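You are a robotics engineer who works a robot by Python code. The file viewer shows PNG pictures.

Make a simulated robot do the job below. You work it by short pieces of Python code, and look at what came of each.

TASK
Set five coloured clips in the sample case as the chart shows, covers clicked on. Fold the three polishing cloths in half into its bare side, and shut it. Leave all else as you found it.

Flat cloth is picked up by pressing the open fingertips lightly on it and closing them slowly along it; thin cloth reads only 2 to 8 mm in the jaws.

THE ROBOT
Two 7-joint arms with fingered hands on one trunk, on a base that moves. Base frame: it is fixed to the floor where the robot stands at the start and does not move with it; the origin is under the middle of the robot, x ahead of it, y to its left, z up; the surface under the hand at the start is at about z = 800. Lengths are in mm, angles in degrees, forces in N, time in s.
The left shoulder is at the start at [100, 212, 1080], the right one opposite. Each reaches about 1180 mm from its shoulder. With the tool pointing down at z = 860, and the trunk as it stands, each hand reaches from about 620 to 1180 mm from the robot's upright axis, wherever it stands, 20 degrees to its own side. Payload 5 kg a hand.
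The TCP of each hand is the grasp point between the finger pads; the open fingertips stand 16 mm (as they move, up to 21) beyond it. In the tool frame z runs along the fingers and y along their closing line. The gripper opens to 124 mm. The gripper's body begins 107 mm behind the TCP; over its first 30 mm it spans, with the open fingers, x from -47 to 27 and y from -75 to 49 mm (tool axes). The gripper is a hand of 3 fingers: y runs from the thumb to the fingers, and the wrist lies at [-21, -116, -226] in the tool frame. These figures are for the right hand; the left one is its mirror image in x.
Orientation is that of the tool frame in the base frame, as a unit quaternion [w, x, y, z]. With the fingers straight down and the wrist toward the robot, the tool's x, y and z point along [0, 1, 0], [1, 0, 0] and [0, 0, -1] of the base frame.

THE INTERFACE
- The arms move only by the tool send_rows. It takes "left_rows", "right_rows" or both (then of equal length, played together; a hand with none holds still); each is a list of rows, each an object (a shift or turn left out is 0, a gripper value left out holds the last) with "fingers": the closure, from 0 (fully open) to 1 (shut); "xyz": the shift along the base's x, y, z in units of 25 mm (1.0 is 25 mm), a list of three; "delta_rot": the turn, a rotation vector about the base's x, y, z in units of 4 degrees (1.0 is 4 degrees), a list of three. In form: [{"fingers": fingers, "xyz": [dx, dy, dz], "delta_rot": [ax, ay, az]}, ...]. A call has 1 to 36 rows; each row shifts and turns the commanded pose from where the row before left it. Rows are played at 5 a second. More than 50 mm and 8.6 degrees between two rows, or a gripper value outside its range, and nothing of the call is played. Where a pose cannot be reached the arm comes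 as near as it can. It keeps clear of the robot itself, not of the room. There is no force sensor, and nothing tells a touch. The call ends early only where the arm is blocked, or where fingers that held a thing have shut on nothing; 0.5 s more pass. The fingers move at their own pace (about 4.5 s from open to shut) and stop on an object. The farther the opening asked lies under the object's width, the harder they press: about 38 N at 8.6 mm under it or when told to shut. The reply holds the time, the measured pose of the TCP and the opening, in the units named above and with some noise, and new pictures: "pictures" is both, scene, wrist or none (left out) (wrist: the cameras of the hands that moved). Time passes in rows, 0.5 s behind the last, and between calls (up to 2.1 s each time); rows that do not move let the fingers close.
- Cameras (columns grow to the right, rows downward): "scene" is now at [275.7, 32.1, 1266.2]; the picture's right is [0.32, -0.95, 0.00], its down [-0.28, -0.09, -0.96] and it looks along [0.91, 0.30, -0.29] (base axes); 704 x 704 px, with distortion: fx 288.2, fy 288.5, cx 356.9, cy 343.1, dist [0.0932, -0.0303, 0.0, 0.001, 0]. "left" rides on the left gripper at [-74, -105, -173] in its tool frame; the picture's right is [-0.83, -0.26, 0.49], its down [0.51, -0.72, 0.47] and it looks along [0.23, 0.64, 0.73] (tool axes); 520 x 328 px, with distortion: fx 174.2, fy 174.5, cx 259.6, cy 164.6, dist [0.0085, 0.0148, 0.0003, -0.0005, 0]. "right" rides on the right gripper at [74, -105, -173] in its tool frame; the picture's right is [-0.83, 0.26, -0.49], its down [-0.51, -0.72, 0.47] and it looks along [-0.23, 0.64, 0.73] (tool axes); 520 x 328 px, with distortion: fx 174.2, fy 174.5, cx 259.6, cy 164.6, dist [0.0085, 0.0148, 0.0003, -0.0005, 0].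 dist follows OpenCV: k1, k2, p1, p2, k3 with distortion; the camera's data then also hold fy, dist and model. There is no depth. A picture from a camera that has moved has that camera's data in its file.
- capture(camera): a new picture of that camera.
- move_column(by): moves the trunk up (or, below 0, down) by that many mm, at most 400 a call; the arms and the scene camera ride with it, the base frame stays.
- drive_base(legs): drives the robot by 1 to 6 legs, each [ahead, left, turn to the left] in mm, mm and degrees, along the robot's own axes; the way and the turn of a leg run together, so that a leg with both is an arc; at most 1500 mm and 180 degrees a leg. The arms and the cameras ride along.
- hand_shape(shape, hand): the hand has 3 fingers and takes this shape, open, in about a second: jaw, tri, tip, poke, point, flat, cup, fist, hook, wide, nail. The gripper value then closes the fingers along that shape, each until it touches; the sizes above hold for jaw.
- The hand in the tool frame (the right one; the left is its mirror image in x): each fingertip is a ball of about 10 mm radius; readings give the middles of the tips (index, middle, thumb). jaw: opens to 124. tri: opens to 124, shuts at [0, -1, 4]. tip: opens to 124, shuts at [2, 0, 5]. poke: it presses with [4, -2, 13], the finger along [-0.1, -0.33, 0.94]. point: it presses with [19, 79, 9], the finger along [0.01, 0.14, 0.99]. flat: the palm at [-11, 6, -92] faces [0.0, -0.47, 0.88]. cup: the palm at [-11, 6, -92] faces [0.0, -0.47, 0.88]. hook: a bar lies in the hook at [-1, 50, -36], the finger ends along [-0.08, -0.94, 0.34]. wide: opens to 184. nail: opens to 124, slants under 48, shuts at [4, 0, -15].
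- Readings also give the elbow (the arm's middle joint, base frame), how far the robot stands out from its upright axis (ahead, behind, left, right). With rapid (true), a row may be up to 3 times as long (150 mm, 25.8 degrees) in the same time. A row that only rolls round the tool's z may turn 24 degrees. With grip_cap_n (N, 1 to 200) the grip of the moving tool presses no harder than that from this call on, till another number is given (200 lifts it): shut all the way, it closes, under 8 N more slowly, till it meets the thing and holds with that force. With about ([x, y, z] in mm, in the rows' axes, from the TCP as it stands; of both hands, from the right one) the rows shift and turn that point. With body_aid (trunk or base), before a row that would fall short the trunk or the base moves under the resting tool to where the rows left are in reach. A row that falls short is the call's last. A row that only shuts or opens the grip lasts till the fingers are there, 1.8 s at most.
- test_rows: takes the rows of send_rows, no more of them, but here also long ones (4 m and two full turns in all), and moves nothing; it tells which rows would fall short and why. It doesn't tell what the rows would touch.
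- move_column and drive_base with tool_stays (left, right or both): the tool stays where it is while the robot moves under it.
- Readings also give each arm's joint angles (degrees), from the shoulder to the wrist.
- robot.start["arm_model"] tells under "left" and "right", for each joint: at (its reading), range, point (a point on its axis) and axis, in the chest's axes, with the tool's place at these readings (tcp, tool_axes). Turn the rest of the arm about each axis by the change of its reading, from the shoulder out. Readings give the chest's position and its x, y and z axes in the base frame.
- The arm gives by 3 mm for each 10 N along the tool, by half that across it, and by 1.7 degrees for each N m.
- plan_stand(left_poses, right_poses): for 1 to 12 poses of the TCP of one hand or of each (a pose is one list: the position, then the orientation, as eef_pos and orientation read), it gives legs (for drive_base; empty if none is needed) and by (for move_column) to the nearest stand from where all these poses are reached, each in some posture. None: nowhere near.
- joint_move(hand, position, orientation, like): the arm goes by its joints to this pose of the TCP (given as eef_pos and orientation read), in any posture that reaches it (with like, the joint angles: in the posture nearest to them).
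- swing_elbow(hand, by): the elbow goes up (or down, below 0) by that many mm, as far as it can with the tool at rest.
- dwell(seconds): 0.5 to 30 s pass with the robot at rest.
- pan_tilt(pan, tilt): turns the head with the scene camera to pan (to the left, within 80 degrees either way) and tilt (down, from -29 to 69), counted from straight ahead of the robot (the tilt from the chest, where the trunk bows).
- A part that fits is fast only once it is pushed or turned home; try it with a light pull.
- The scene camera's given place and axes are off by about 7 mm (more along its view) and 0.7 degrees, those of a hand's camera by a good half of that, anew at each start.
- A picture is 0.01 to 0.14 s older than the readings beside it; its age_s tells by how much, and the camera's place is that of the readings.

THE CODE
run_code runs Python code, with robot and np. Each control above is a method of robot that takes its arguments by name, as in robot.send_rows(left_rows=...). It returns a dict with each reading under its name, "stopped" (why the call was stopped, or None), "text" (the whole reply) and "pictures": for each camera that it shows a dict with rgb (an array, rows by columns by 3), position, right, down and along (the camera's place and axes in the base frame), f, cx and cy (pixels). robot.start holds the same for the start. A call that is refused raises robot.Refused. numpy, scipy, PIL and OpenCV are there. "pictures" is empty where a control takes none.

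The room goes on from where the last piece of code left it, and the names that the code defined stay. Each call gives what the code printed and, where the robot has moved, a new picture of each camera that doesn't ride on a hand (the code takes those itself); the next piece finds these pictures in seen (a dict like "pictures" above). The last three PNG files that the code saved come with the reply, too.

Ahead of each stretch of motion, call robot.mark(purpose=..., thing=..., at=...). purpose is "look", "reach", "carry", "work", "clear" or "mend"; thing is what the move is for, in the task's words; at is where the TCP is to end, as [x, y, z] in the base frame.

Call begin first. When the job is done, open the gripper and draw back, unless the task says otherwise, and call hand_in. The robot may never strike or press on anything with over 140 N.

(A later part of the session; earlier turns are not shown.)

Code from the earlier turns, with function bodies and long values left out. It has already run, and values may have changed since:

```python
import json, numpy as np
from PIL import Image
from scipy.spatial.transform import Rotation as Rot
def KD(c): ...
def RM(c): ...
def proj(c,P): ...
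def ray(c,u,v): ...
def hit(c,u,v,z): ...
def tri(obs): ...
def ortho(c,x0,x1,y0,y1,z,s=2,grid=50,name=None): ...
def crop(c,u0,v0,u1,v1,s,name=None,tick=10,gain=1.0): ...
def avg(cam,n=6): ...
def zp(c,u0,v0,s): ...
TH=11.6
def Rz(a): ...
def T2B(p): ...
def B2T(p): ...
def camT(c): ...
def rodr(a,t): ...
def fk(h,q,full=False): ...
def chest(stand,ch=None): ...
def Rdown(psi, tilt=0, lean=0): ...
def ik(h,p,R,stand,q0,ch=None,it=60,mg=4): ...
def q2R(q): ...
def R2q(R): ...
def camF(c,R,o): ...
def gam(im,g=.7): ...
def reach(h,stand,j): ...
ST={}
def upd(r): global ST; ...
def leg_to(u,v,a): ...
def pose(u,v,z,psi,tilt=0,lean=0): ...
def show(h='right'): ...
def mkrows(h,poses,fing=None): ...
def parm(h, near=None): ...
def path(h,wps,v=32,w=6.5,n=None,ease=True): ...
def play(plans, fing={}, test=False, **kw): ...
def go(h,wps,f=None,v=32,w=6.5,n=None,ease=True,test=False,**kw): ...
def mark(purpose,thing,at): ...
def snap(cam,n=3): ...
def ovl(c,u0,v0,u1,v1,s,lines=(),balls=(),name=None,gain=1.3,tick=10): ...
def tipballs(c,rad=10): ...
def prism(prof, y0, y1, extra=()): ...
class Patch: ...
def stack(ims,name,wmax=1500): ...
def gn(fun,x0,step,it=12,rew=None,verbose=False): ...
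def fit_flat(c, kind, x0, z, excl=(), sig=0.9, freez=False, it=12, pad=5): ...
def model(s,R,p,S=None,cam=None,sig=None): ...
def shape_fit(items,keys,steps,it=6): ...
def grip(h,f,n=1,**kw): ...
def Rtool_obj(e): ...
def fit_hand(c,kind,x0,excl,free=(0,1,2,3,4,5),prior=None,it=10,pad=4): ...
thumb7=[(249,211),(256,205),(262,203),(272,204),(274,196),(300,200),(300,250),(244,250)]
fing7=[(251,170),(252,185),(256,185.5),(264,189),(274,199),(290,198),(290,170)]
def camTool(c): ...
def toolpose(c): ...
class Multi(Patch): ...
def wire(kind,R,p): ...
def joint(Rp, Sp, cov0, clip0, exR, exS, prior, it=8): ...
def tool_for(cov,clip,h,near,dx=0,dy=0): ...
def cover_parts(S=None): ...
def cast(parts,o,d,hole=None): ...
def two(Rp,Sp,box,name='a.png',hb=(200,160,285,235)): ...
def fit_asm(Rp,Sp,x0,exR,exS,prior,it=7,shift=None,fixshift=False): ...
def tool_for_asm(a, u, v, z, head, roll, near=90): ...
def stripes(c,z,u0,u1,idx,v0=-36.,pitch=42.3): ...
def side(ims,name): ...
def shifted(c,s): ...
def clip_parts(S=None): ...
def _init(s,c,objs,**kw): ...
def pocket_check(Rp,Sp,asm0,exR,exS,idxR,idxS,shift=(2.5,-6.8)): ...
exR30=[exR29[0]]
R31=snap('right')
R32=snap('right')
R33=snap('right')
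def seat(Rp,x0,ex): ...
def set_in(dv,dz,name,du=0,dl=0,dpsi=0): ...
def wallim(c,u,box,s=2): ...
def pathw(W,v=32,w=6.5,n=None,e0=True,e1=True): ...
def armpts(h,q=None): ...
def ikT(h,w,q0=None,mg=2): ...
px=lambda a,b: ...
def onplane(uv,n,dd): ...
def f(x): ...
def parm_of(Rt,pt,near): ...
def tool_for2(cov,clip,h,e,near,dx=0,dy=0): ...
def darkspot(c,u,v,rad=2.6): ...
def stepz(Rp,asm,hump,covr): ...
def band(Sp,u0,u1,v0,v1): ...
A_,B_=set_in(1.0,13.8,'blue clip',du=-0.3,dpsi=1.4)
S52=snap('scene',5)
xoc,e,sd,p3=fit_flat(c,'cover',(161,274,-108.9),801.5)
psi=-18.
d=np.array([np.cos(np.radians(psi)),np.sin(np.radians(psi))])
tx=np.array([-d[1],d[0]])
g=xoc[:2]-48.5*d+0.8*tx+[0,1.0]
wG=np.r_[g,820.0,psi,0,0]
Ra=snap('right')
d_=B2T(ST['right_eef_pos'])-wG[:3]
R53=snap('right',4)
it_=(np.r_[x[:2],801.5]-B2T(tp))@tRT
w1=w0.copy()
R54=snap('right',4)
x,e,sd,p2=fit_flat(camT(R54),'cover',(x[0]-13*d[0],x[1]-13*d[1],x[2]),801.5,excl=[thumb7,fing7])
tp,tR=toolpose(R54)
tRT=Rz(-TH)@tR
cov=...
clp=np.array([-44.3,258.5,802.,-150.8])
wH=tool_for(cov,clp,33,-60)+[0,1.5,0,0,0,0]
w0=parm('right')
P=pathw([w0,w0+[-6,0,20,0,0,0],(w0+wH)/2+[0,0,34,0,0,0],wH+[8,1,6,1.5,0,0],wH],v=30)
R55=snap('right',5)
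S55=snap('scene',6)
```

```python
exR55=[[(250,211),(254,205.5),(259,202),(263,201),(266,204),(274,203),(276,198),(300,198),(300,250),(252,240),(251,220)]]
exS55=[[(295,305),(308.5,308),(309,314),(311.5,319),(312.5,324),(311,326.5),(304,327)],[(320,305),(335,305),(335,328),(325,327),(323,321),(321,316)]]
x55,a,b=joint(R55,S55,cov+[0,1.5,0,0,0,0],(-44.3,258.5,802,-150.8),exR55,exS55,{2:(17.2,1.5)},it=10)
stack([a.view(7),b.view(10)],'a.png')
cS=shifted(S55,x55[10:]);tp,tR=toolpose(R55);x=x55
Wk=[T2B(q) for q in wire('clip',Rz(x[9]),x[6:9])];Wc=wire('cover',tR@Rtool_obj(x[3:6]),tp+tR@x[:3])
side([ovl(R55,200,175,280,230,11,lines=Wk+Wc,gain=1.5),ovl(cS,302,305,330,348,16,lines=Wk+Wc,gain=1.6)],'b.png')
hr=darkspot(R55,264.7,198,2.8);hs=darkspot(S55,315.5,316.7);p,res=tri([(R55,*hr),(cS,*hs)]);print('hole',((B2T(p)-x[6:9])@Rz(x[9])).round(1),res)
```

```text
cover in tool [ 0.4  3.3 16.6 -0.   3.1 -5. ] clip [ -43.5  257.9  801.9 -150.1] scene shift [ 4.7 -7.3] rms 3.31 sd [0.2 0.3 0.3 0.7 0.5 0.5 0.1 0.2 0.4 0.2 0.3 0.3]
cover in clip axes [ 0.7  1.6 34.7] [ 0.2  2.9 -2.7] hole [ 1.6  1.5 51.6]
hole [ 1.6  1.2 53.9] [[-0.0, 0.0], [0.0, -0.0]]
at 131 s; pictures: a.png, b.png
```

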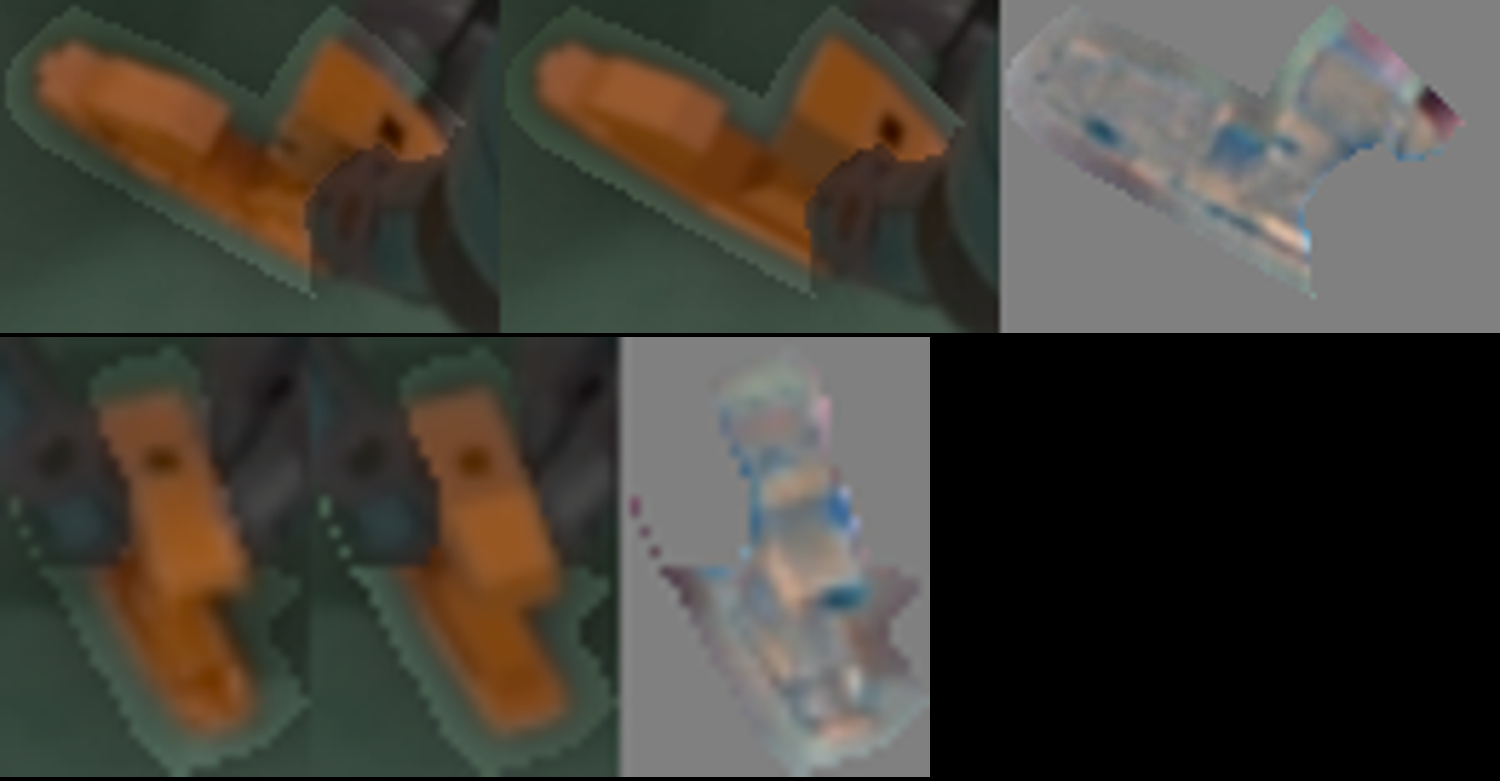

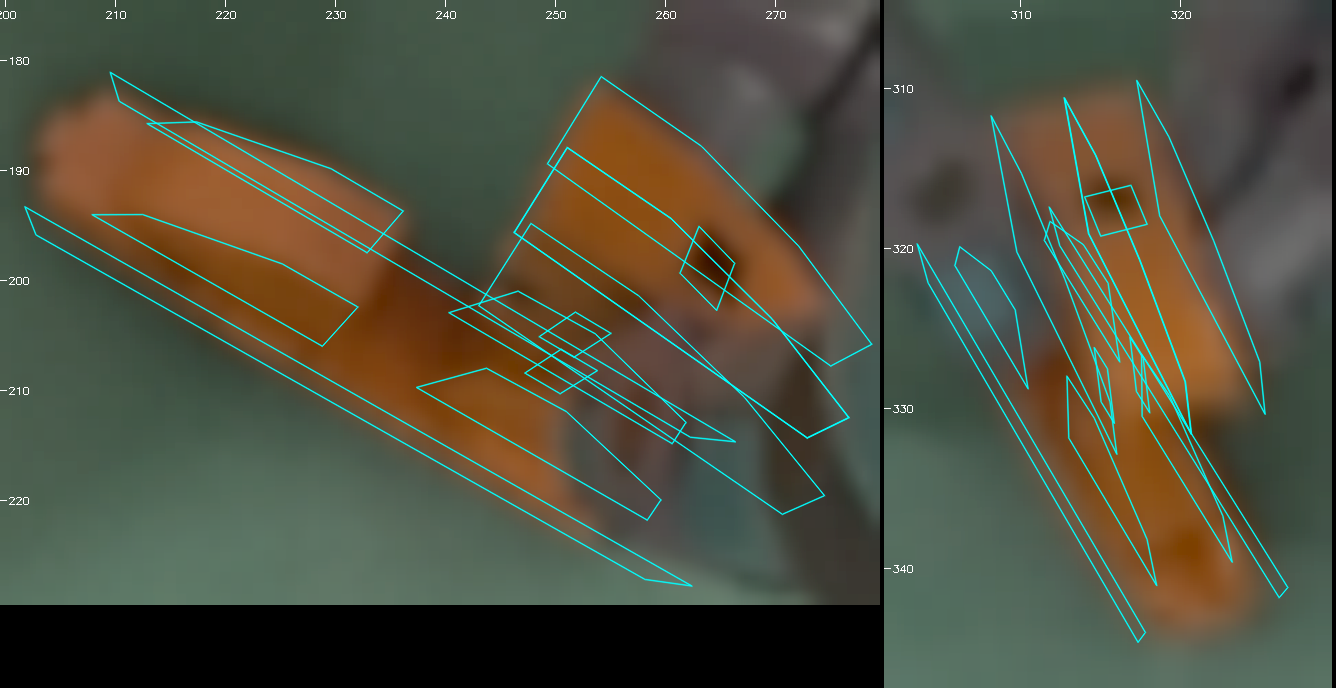

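```python
cov=x55[:6].copy();clp=x55[6:10]
tp,tR=toolpose(R55);cur=parm_of(Rz(-TH)@tR,B2T(tp),-60);off=parm('right')-cur;print('cmd-true',off.round(1));offm=off*[1,1,1,.6,.6,.6]
w1=tool_for2(cov,clp,27,(0,1,1.2),-58,dx=.3,dy=.2)+offm;w2=tool_for2(cov,clp,14.5,(0,1,1.2),-58,dx=.3,dy=.2)+offm;w3=w2-[0,0,6.5,0,0,0];print(w1.round(1),w2.round(1))
mark('work','orange cover',w3)
r=play({'right':np.array([(parm('right')+w1)/2,w1,(w1+w2)/2,w2])})
dz=B2T(ST['right_eef_pos'])[2]-w2[2]
if dz<2.3: r=play({'right':np.array([(w2+w3)/2,w3])})
R56=snap('right',5);S56=snap('scene',6)
side([crop(R56,205,165,295,235,9,gain=1.5),crop(S56,295,305,340,350,14,gain=1.6)],'a.png')
x56,a,b=joint(R56,S56,cov,clp,exR55,[[(p[0]+1,p[1]+9) for p in q] for q in exS55],{2:(cov[2],1),8:(801.9,.5)},it=8)
```

```text
cmd-true [ 0.5  1.9 -1.  -0.1  0.2 -0. ]
[-4.470e+01  2.624e+02  8.446e+02 -5.400e+01  3.000e-01 -2.100e+00] [-4.470e+01  2.624e+02  8.321e+02 -5.400e+01  3.000e-01 -2.100e+00]
right at [-44.4 260.5 832.9] psi -54.1 meas-cmd [ 0.3 -1.9  0.8] [ 0.  -0.   0.1] grip 14.8 [[7.5, 18.2, 3.9], [-14.1, 15.1, 5.6], [0.4, -16.3, 2.9]] q [141.8, 5.3, -111.9, 87.4, 82.6, -98.7, 135.6] t 132.1
right at [-44.6 260.5 826.4] psi -54.1 meas-cmd [ 0.1 -1.9  0.8] [ 0.  -0.   0.1] grip 14.8 [[7.5, 18.2, 3.9], [-14.1, 15.1, 5.6], [0.4, -16.3, 2.9]] q [141.3, 5.2, -112.1, 87.4, 82.3, -98.6, 135.8] t 132.7
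cover in tool [ 0.8  3.6 16.4 -1.5  4.  -1.4] clip [ -44.8  259.6  802.6 -150.1] scene shift [ 5.8 -9.1] rms 2.96 sd [0.2 0.3 0.3 0.7 0.6 0.5 0.1 0.2 0.3 0.2 0.3 0.3]
cover in clip axes [-0.9  2.3  7. ] [-1.8  1.9  4.6] hole [-0.4  2.9 24. ]
at 133 s; pictures: scene, a.png
```

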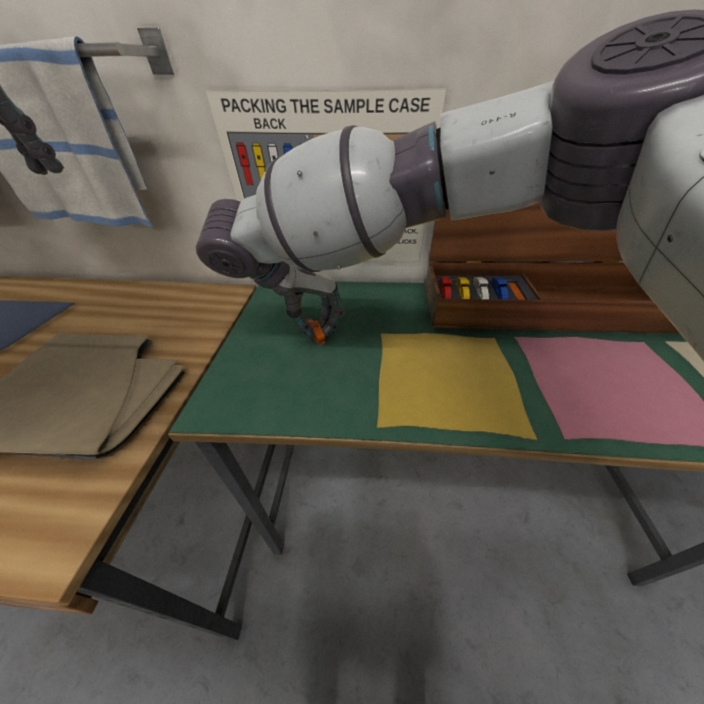

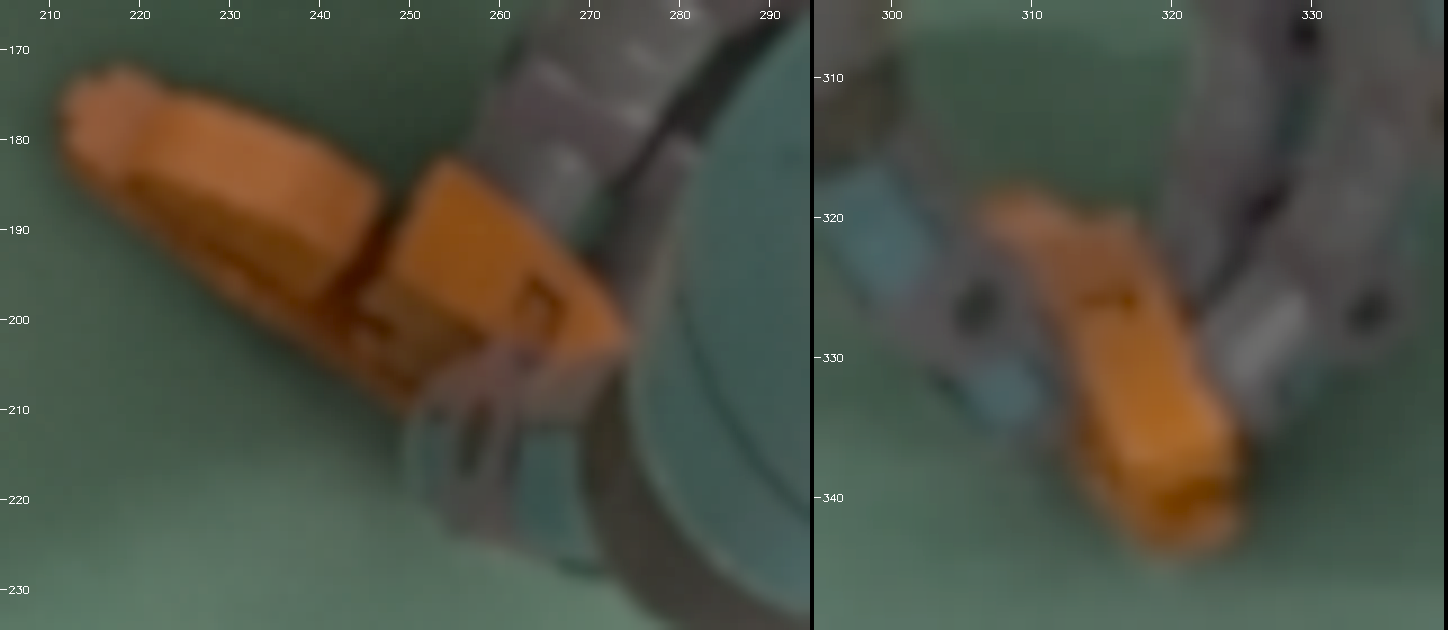

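```python
w0=parm('right');zs=[821,817,813.5,810.5,808.6]
P=np.array([np.r_[w0[:2],z,w0[3:]] for z in zs])
mark('work','orange cover',np.r_[w0[:2],823.5])
r=play({'right':P})
R57=snap('right',6);S57=snap('scene',6)
side([crop(R57,205,165,295,235,9,gain=1.5),crop(S57,295,305,340,350,14,gain=1.6)],'a.png')
exR57=exR55+[[(255,181),(256,170),(290,170),(290,204),(275.5,204),(275,199),(268,190),(262,185)]]
for Rp in(R56,R57):
    tp,tR=toolpose(Rp);tRT=Rz(-TH)@tR
    a0=np.r_[(np.array([-44.8,259.6,802.2])-B2T(tp))@tRT,Rot.from_matrix(np.diag([-1.,1,-1])@tRT.T@Rz(-150.1)).as_euler('xyz',degrees=True)]
    seat(Rp,a0,exR55)
print(a0.round(1))
```

```text
right at [-44.5 261.  822.7] psi -54.2 meas-cmd [ 0.2 -1.4 14.1] [-0.3  0.4  0.3] grip 16.0 [[8.5, 17.2, 4.5], [-15.5, 14.9, 4.0], [0.4, -16.3, 2.9]] q [140.7, 5.1, -112.1, 87.3, 81.4, -98.4, 136.3] t 133.9
[ 0.4  1.5 23.6 -0.6  1.2 -6.   9.8] 2.46 0.18
[ 0.2  2.5 20.2  0.1  1.4 -4.6  6.9] 2.68 0.19
[-0.2  1.6 20.2 -0.1  1.5 -5.9]
at 135 s; pictures: scene, a.png
```

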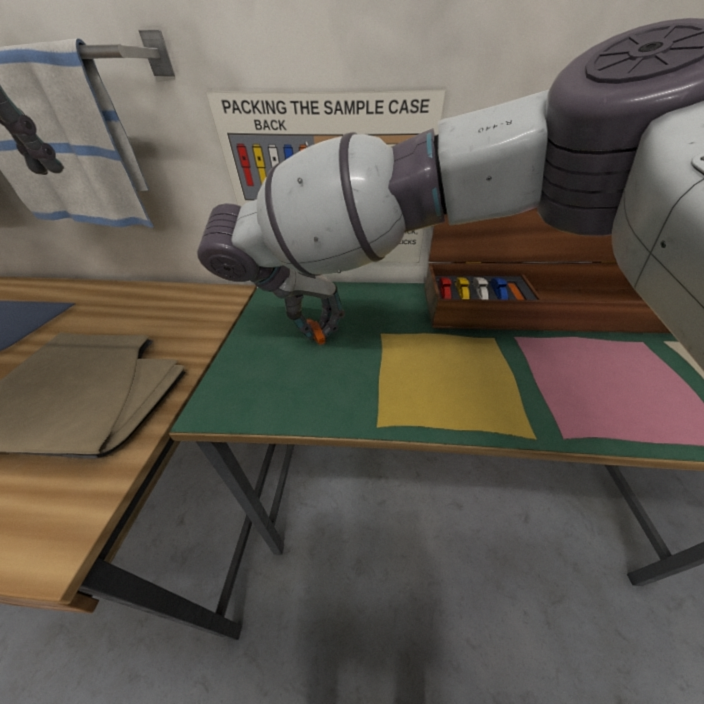

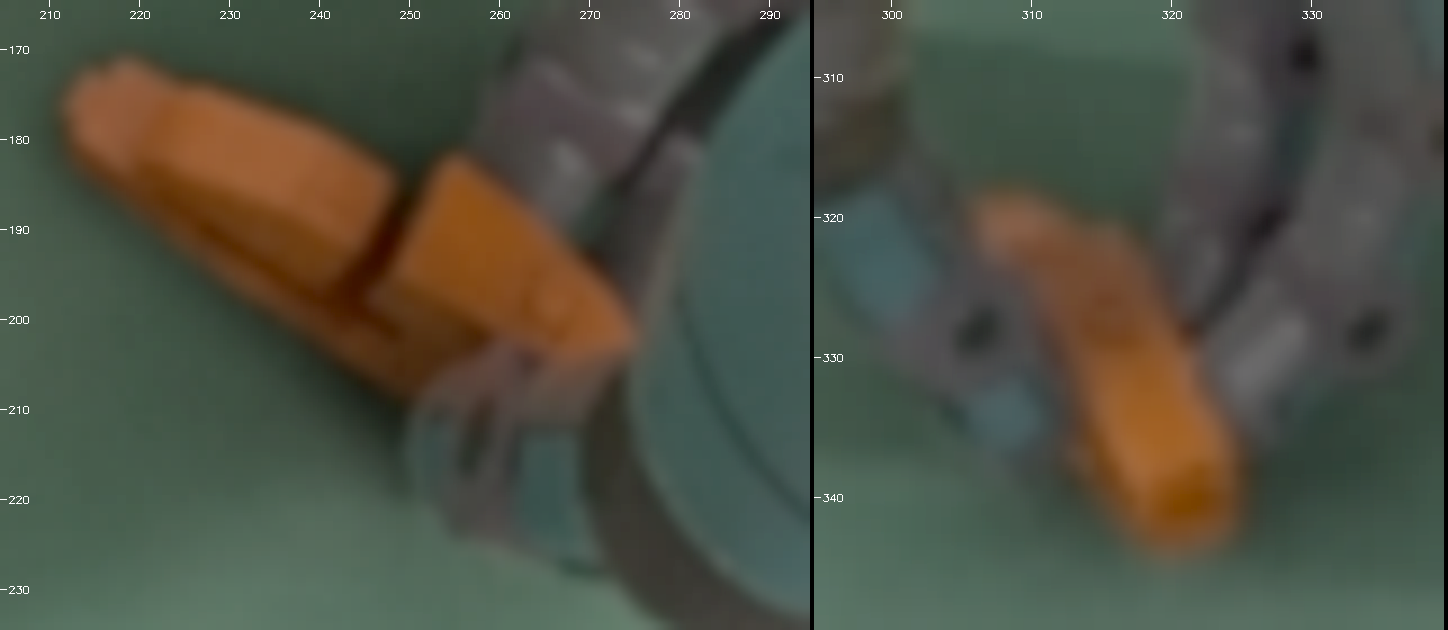

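```python
w0=parm('right');zs=[816,825,836,848]
P=np.array([np.r_[w0[:2],z,w0[3:]] for z in zs])
mark('carry','orange clip',P[-1])
r=play({'right':P})
R58=snap('right',6);S58=snap('scene',6)
side([crop(R58,200,160,290,235,10,gain=1.5),crop(S58,293,298,340,350,14,gain=1.6)],'a.png')
x58,a,b=fit_asm(R58,S58,(0.2,2.5,21,0,2,-4.6),exR55,[[(p[0]-.3,p[1]+1.5) for p in q] for q in exS55],{2:(21,1)},shift=[5,-8])
stack([a.view(6),b.view(10)],'b.png')
seat(R58,x58[:6],exR55)
for nm,Rp,a0 in(('white pressed',R32,(-1.5,1.8,21,0,1,3)),('white lifted',R33,(-1.5,1.8,21,0,1,3)),('white before',R31,(-1.5,1.8,23,0,1,3))):
    print(nm,end=' ');seat(Rp,np.array(a0,float),exR30)
print('orange',stepz(R58,x58[:6],[(248.6,184.3),(243,195)],[(255,181.5),(248.3,194)]))
```

```text
right at [-44.9 260.5 848.6] psi -54.1 meas-cmd [-0.2 -1.9  0.6] [ 0.  -0.   0.1] grip 15.2 [[8.5, 17.2, 4.5], [-15.5, 14.9, 4.0], [0.4, -16.3, 2.9]] q [142.5, 5.5, -111.2, 87.5, 83.2, -99.5, 135.1] t 136.5
assembly in tool [ 0.5  2.9 21.8 -2.8  2.7 -1.7] scene shift [ 5.8 -8. ] rms 2.91 sd [0.1 0.2 0.3 0.4 0.3 0.2 0.3 0.3]
[ 0.4  2.8 21.8 -2.3  2.3 -2.2  5.5] 2.83 0.22
white pressed [-1.8  2.5 21.7  1.1  2.   2.   5.7] 3.79 0.17
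white lifted [-2.4  1.9 21.3  1.8 -2.1 -0.   4.5] 3.86 0.19
white before [-1.9  1.5 22.9  0.4  1.4  1.8  7.2] 3.76 0.16
orange (array([-24.8,  -0.7,  18.7]), array([-22.2,  -1. ,  28.4]))
at 136 s; pictures: scene, a.png, b.png
```

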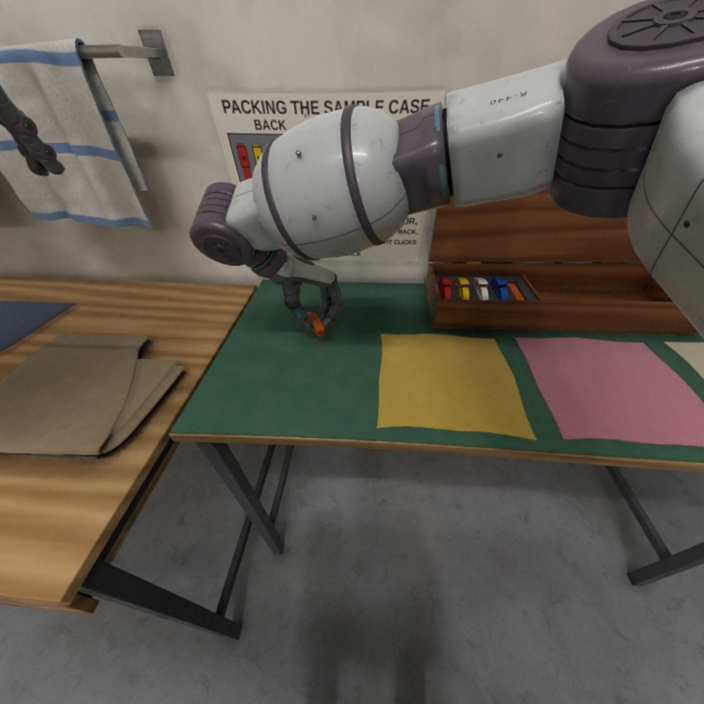

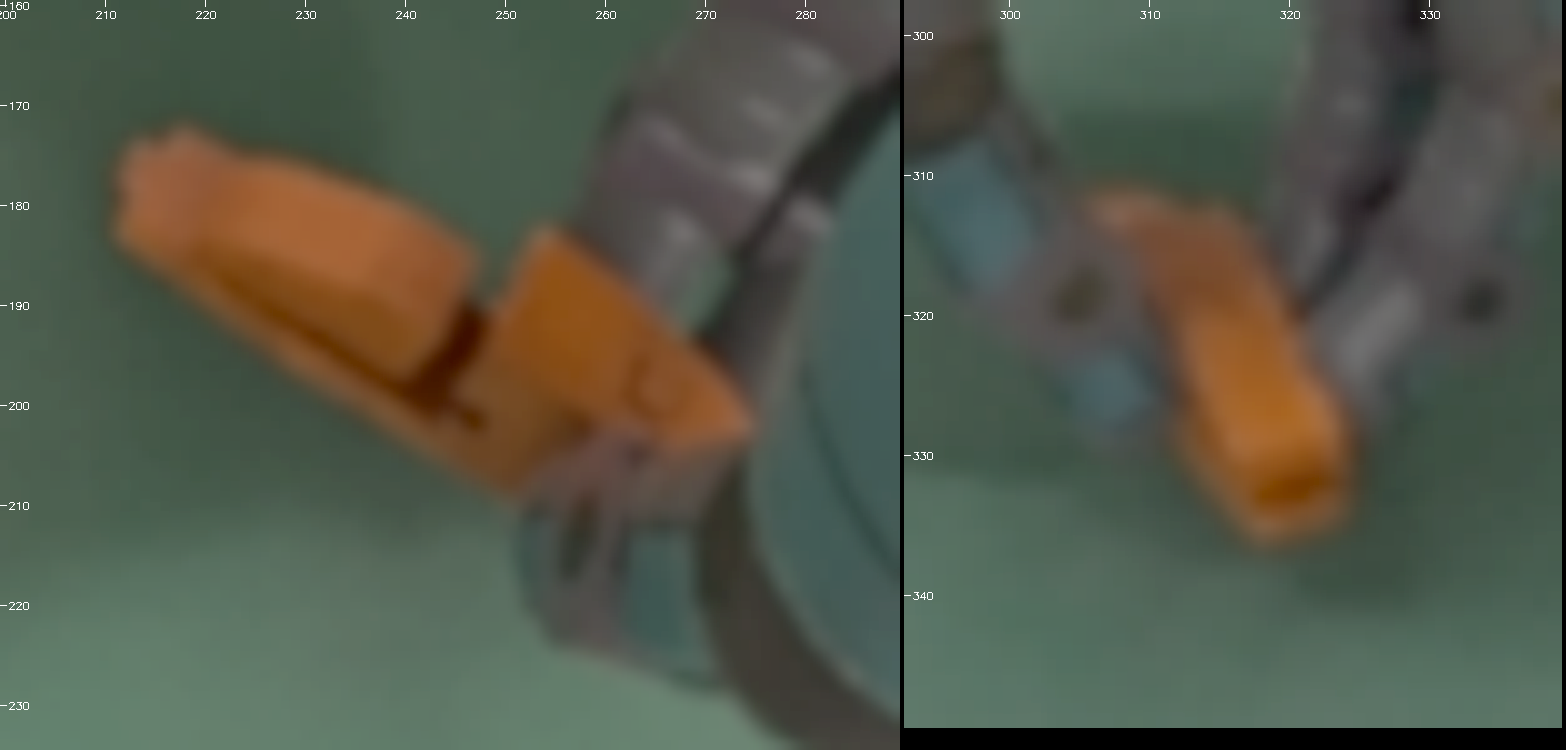

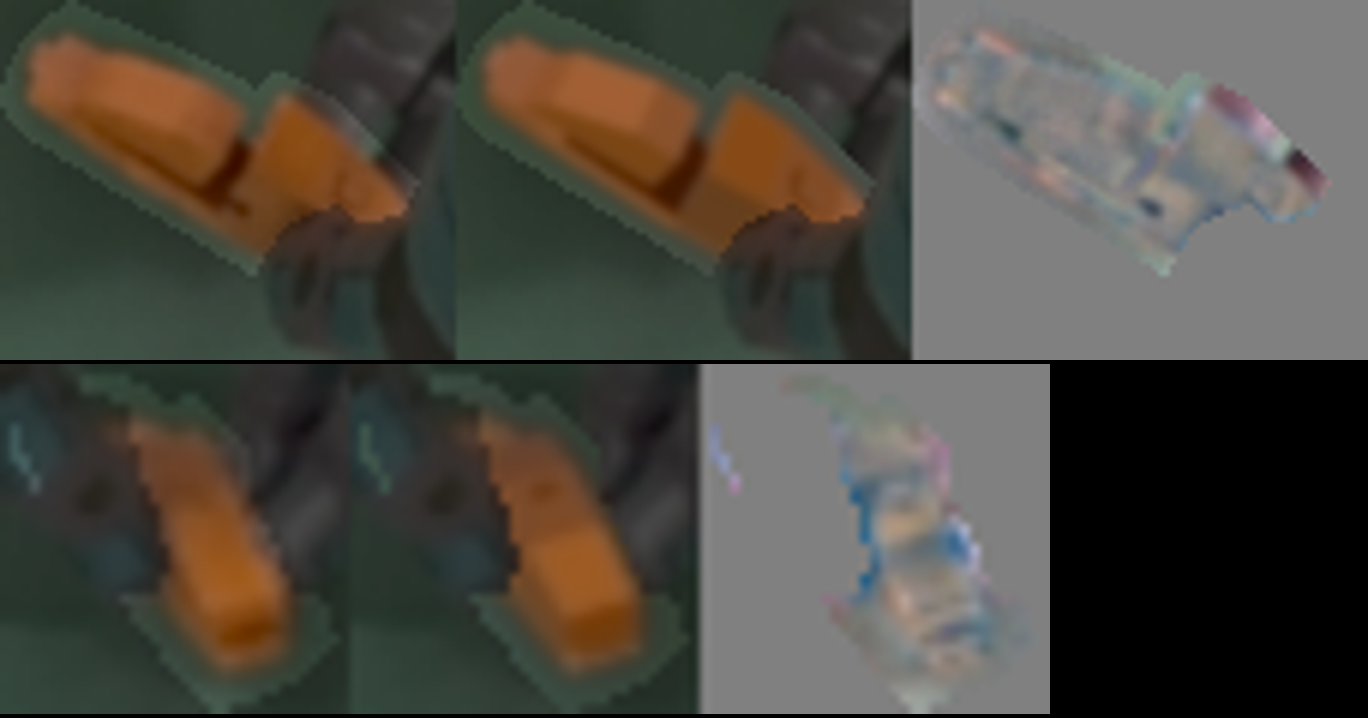

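```python
Rb=B_[0]
Image.fromarray(gam(Rb['rgb'],.7)).resize((1560,984),Image.BICUBIC).save('a.png')
crop(S52,490,245,704,345,7,'b.png',gain=1.6)
Image.fromarray(gam(ortho(camT(Rb),0,180,-290,-150,850,s=6,grid=10),.6)).save('c.png')
```

```text
at 136 s; pictures: a.png, b.png, c.png
```

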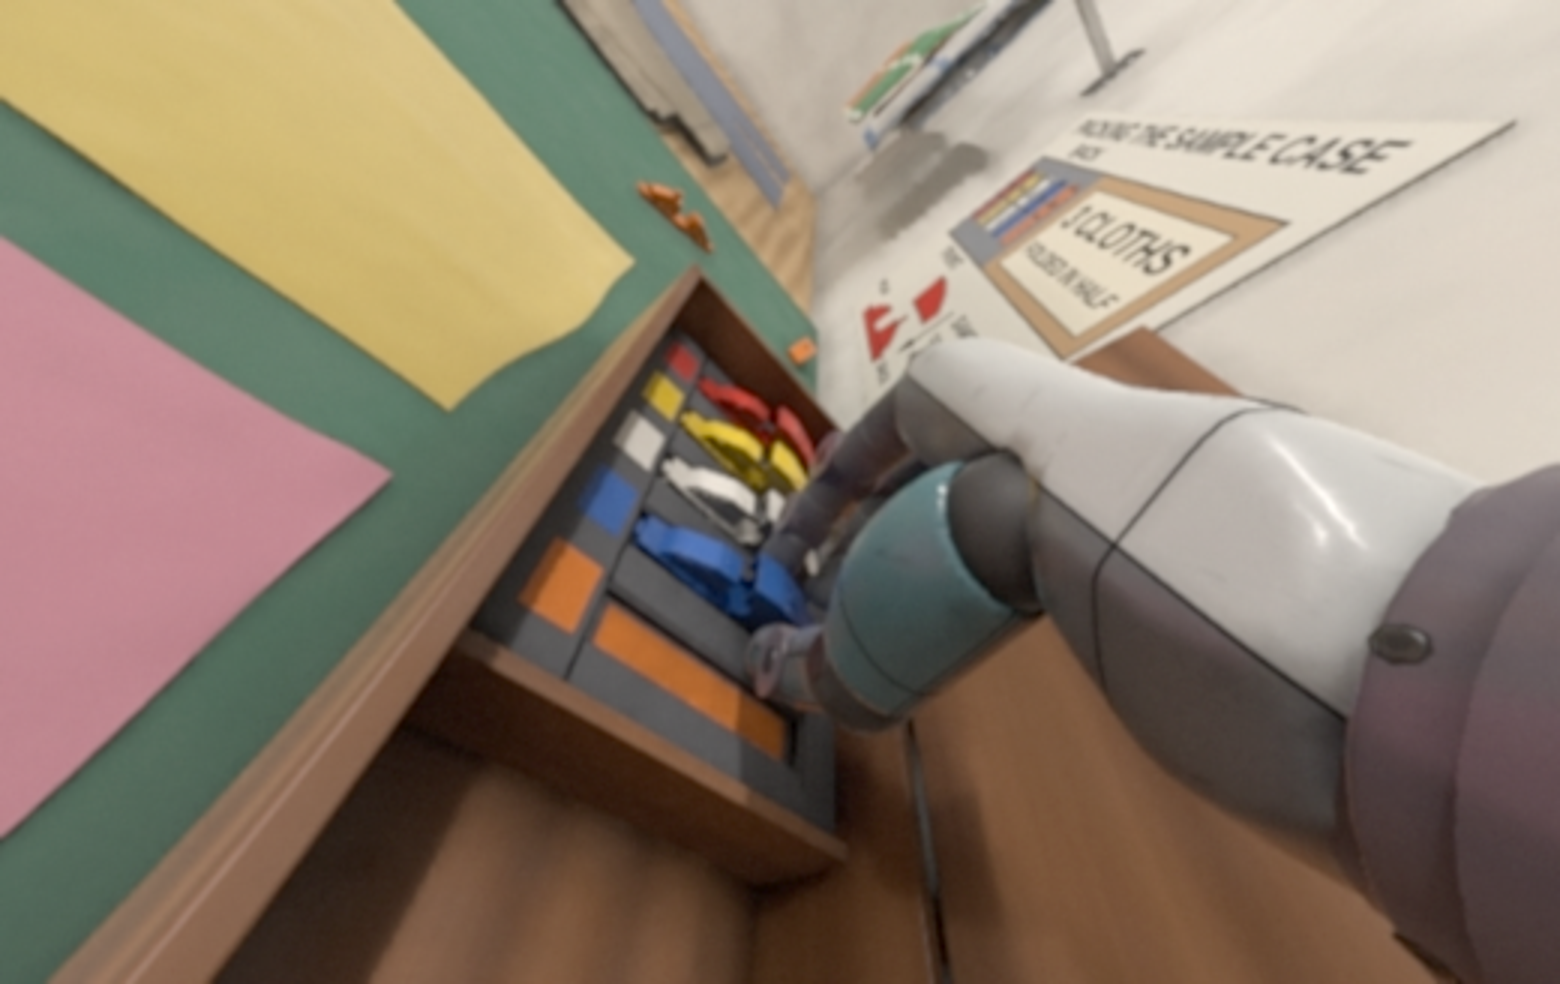

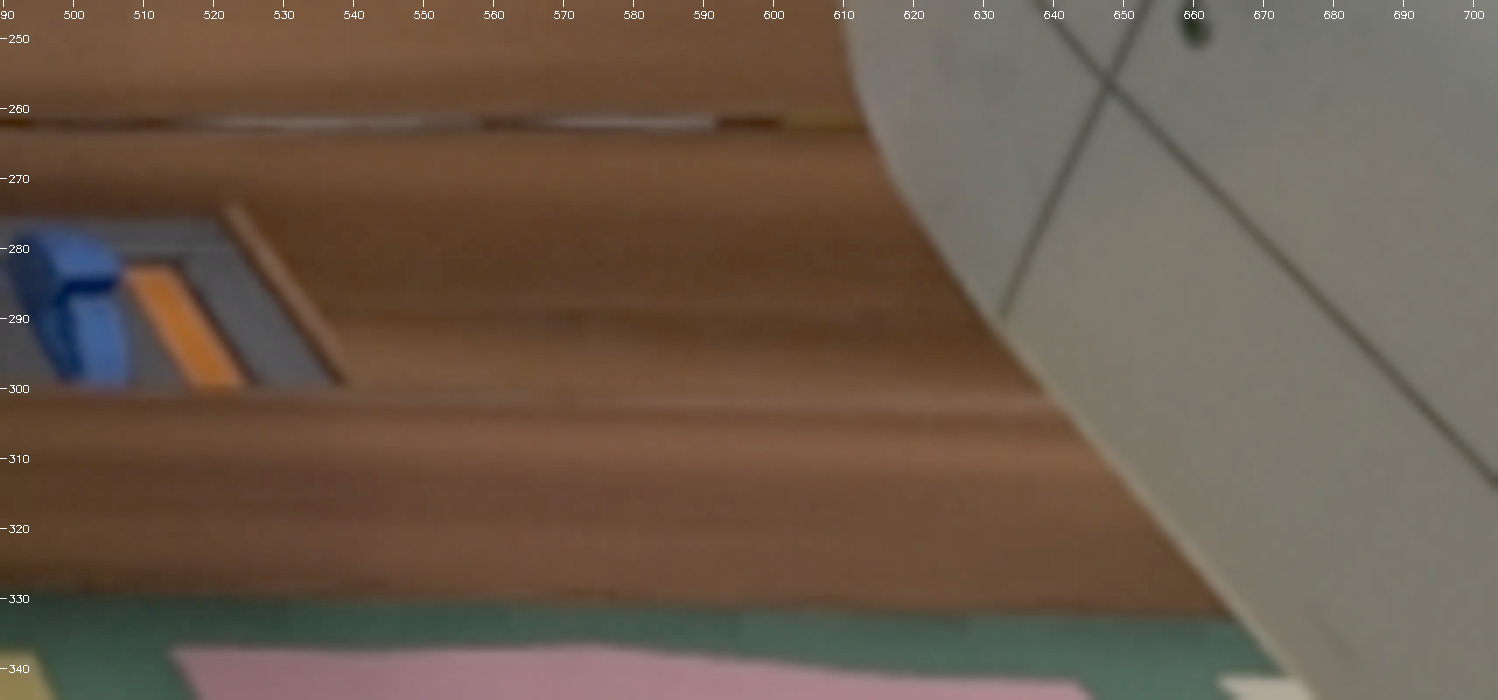

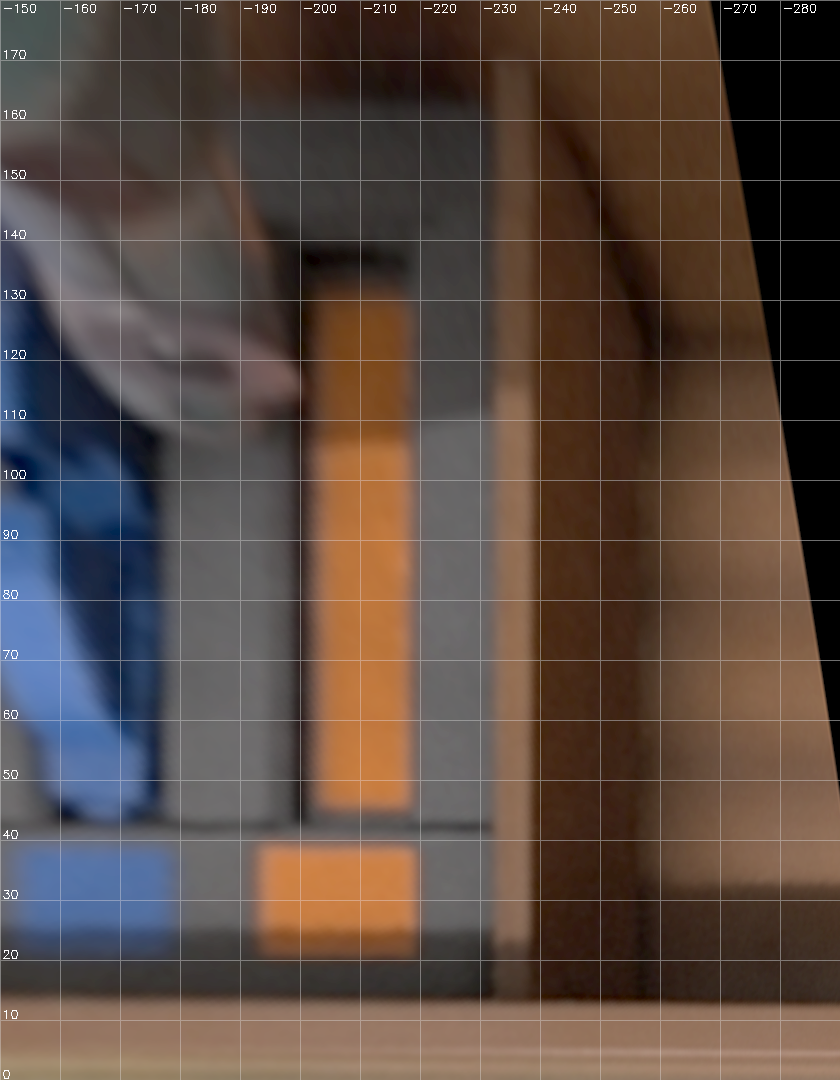

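```python
asm=np.array([0.5,2.8,21.8,-2.5,2.4,-1.9])
wP=tool_for_asm(asm,112.5,-205.3,858,0,6.5)+[0,1.2,0,0,0,0];print(wP.round(1))
w0=parm('right')
P=pathw([w0,(-35,240,885,-44,0,-2),(20,50,935,18,-3,-2),(80,-140,938,74,-7,-2),wP+[-3,4,30,-1.5,0,0],wP],v=36,w=7.6)
print(len(P));print(P.round(0)[::2]);play({'right':P},test=True)
mark('carry','orange clip',wP)
r=play({'right':P})
R59=snap('right',5);S59=snap('scene',6)
side([crop(R59,170,130,330,270,6,gain=1.7),crop(S59,485,255,555,310,10,gain=1.8)],'c.png')
```

```text
[ 112.2 -210.3  880.1   91.9   -8.9   -2.7]
23
[[ -42.  257.  859.  -51.    0.   -2.]
 [ -30.  226.  893.  -39.   -0.   -2.]
 [ -17.  186.  911.  -24.   -1.   -2.]
 [  -5.  142.  923.  -10.   -1.   -2.]
 [   7.   96.  931.    4.   -2.   -2.]
 [  20.   50.  935.   18.   -3.   -2.]
 [  33.    4.  936.   32.   -4.   -2.]
 [  47.  -42.  937.   46.   -5.   -2.]
 [  63.  -91.  938.   60.   -6.   -2.]
 [  81. -142.  938.   74.   -7.   -2.]
 [ 107. -203.  915.   89.   -9.   -3.]
 [ 112. -210.  880.   92.   -9.   -3.]]
23 rows: every row is in reach
right fingertips at the last pose, as now bent (base frame): [[857.0, 296.0, 879.0], [880.0, 299.0, 880.0], [873.0, 266.0, 876.0]]
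right at [ 112.1 -211.9  880.5] psi 91.9 meas-cmd [-0.1 -1.6  0.4] [ 0.  -0.2  0. ] grip 15.2 [[8.5, 17.2, 4.5], [-15.5, 14.9, 4.0], [0.4, -16.3, 2.9]] q [127.2, 45.7, -90.5, 48.5, 136.0, -84.6, -88.3] t 141.6
at 142 s; pictures: scene, c.png
```

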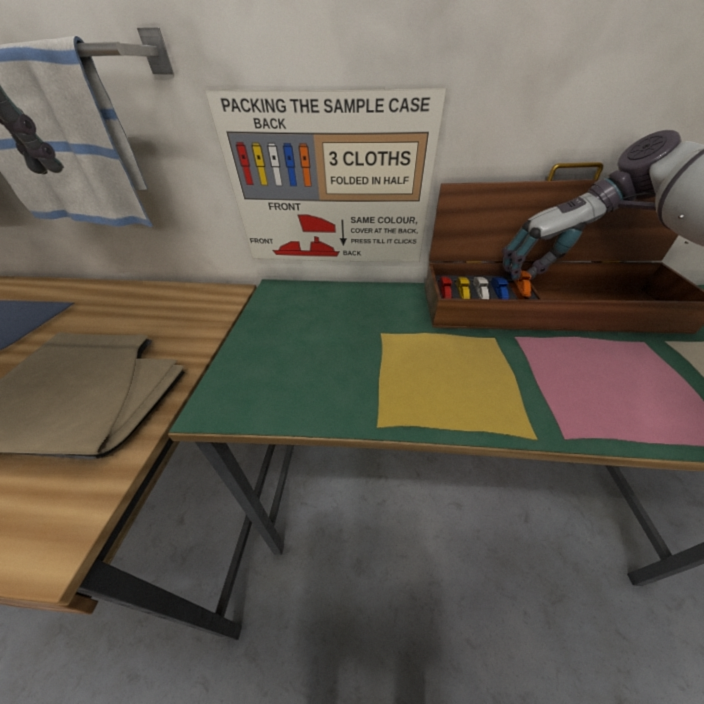

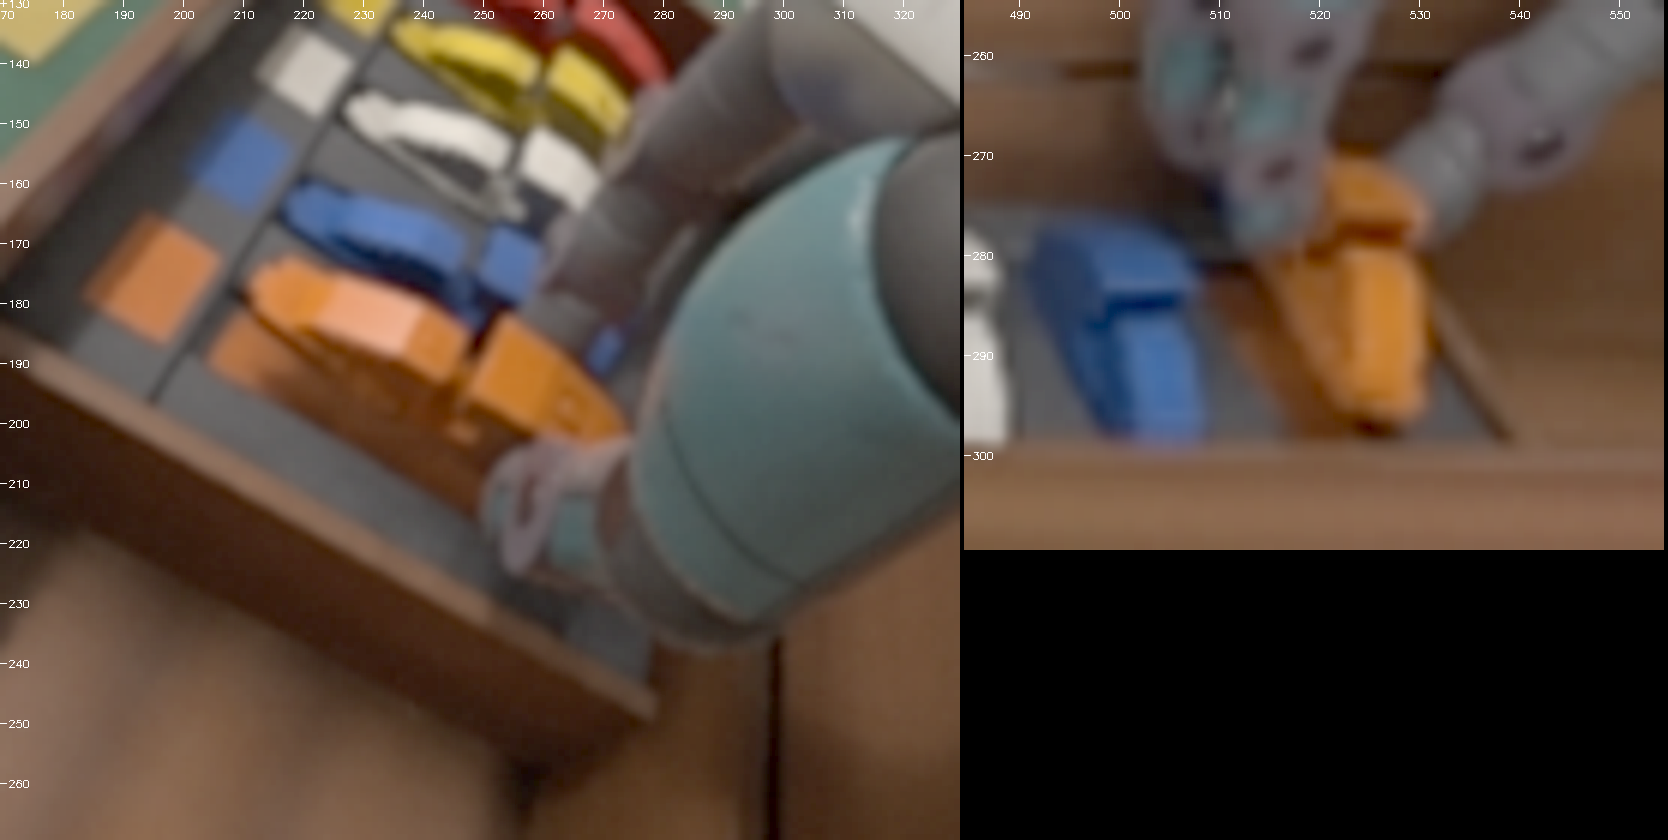

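```python
exS59=[[(502,255),(523,255),(521,268),(520,277),(517,280),(509,280)],[(526,268),(550,258),(550,276),(532,280),(531,274),(529,271)],[(507,281),(513.5,281),(518,291),(523,299),(507,300)],[(531.5,280),(545,280),(545,300),(531.5,300)],[(500,299),(545,299),(545,310),(500,310)]]
exR59=exR55+[[(200,181),(211,182),(217,187),(228,195),(250,210),(250,222),(200,195)],[(213,158),(262,160),(258,180),(252,183),(248,183),(238,177),(226,172),(218,169)]]
xc,a,b=fit_asm(R59,S59,asm,exR59,exS59,{2:(asm[2],.3),3:(asm[3],1),4:(asm[4],.7)},shift=[1,-8])
stack([a.view(6),b.view(10)],'a.png')
tp,tR=toolpose(R59);Rw=Rz(-TH)@tR@Rtool_obj(xc[3:6]);pw=B2T(tp+tR@xc[:3])
print('foot',[(pw+Rw@q).round(1).tolist() for q in([-61,-8,0],[28,-8,0],[-61,0,0],[28,0,0],[0,0,0])])
Image.fromarray(gam(ortho(camT(R59),0,180,-270,-130,845.5,s=7,grid=10),.6)).save('b.png')
xb2,a,b=None,None,None
cS=camT(shifted(S59,xc[6:]));Image.fromarray(gam(ortho(cS,60,200,-270,-130,845.5,s=7,grid=10),.6)).save('c.png')
```

```text
assembly in tool [-0.3  2.6 20.9 -1.   0.8 -3.1] scene shift [ 2.  -4.3] rms 3.89 sd [0.1 0.2 0.2 0.3 0.2 0.2 0.3 0.2]
foot [[52.8, -211.6, 857.5], [141.7, -213.9, 860.2], [52.9, -203.7, 858.6], [141.9, -206.0, 861.3], [113.9, -205.3, 860.4]]
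at 142 s; pictures: a.png, b.png, c.png
```

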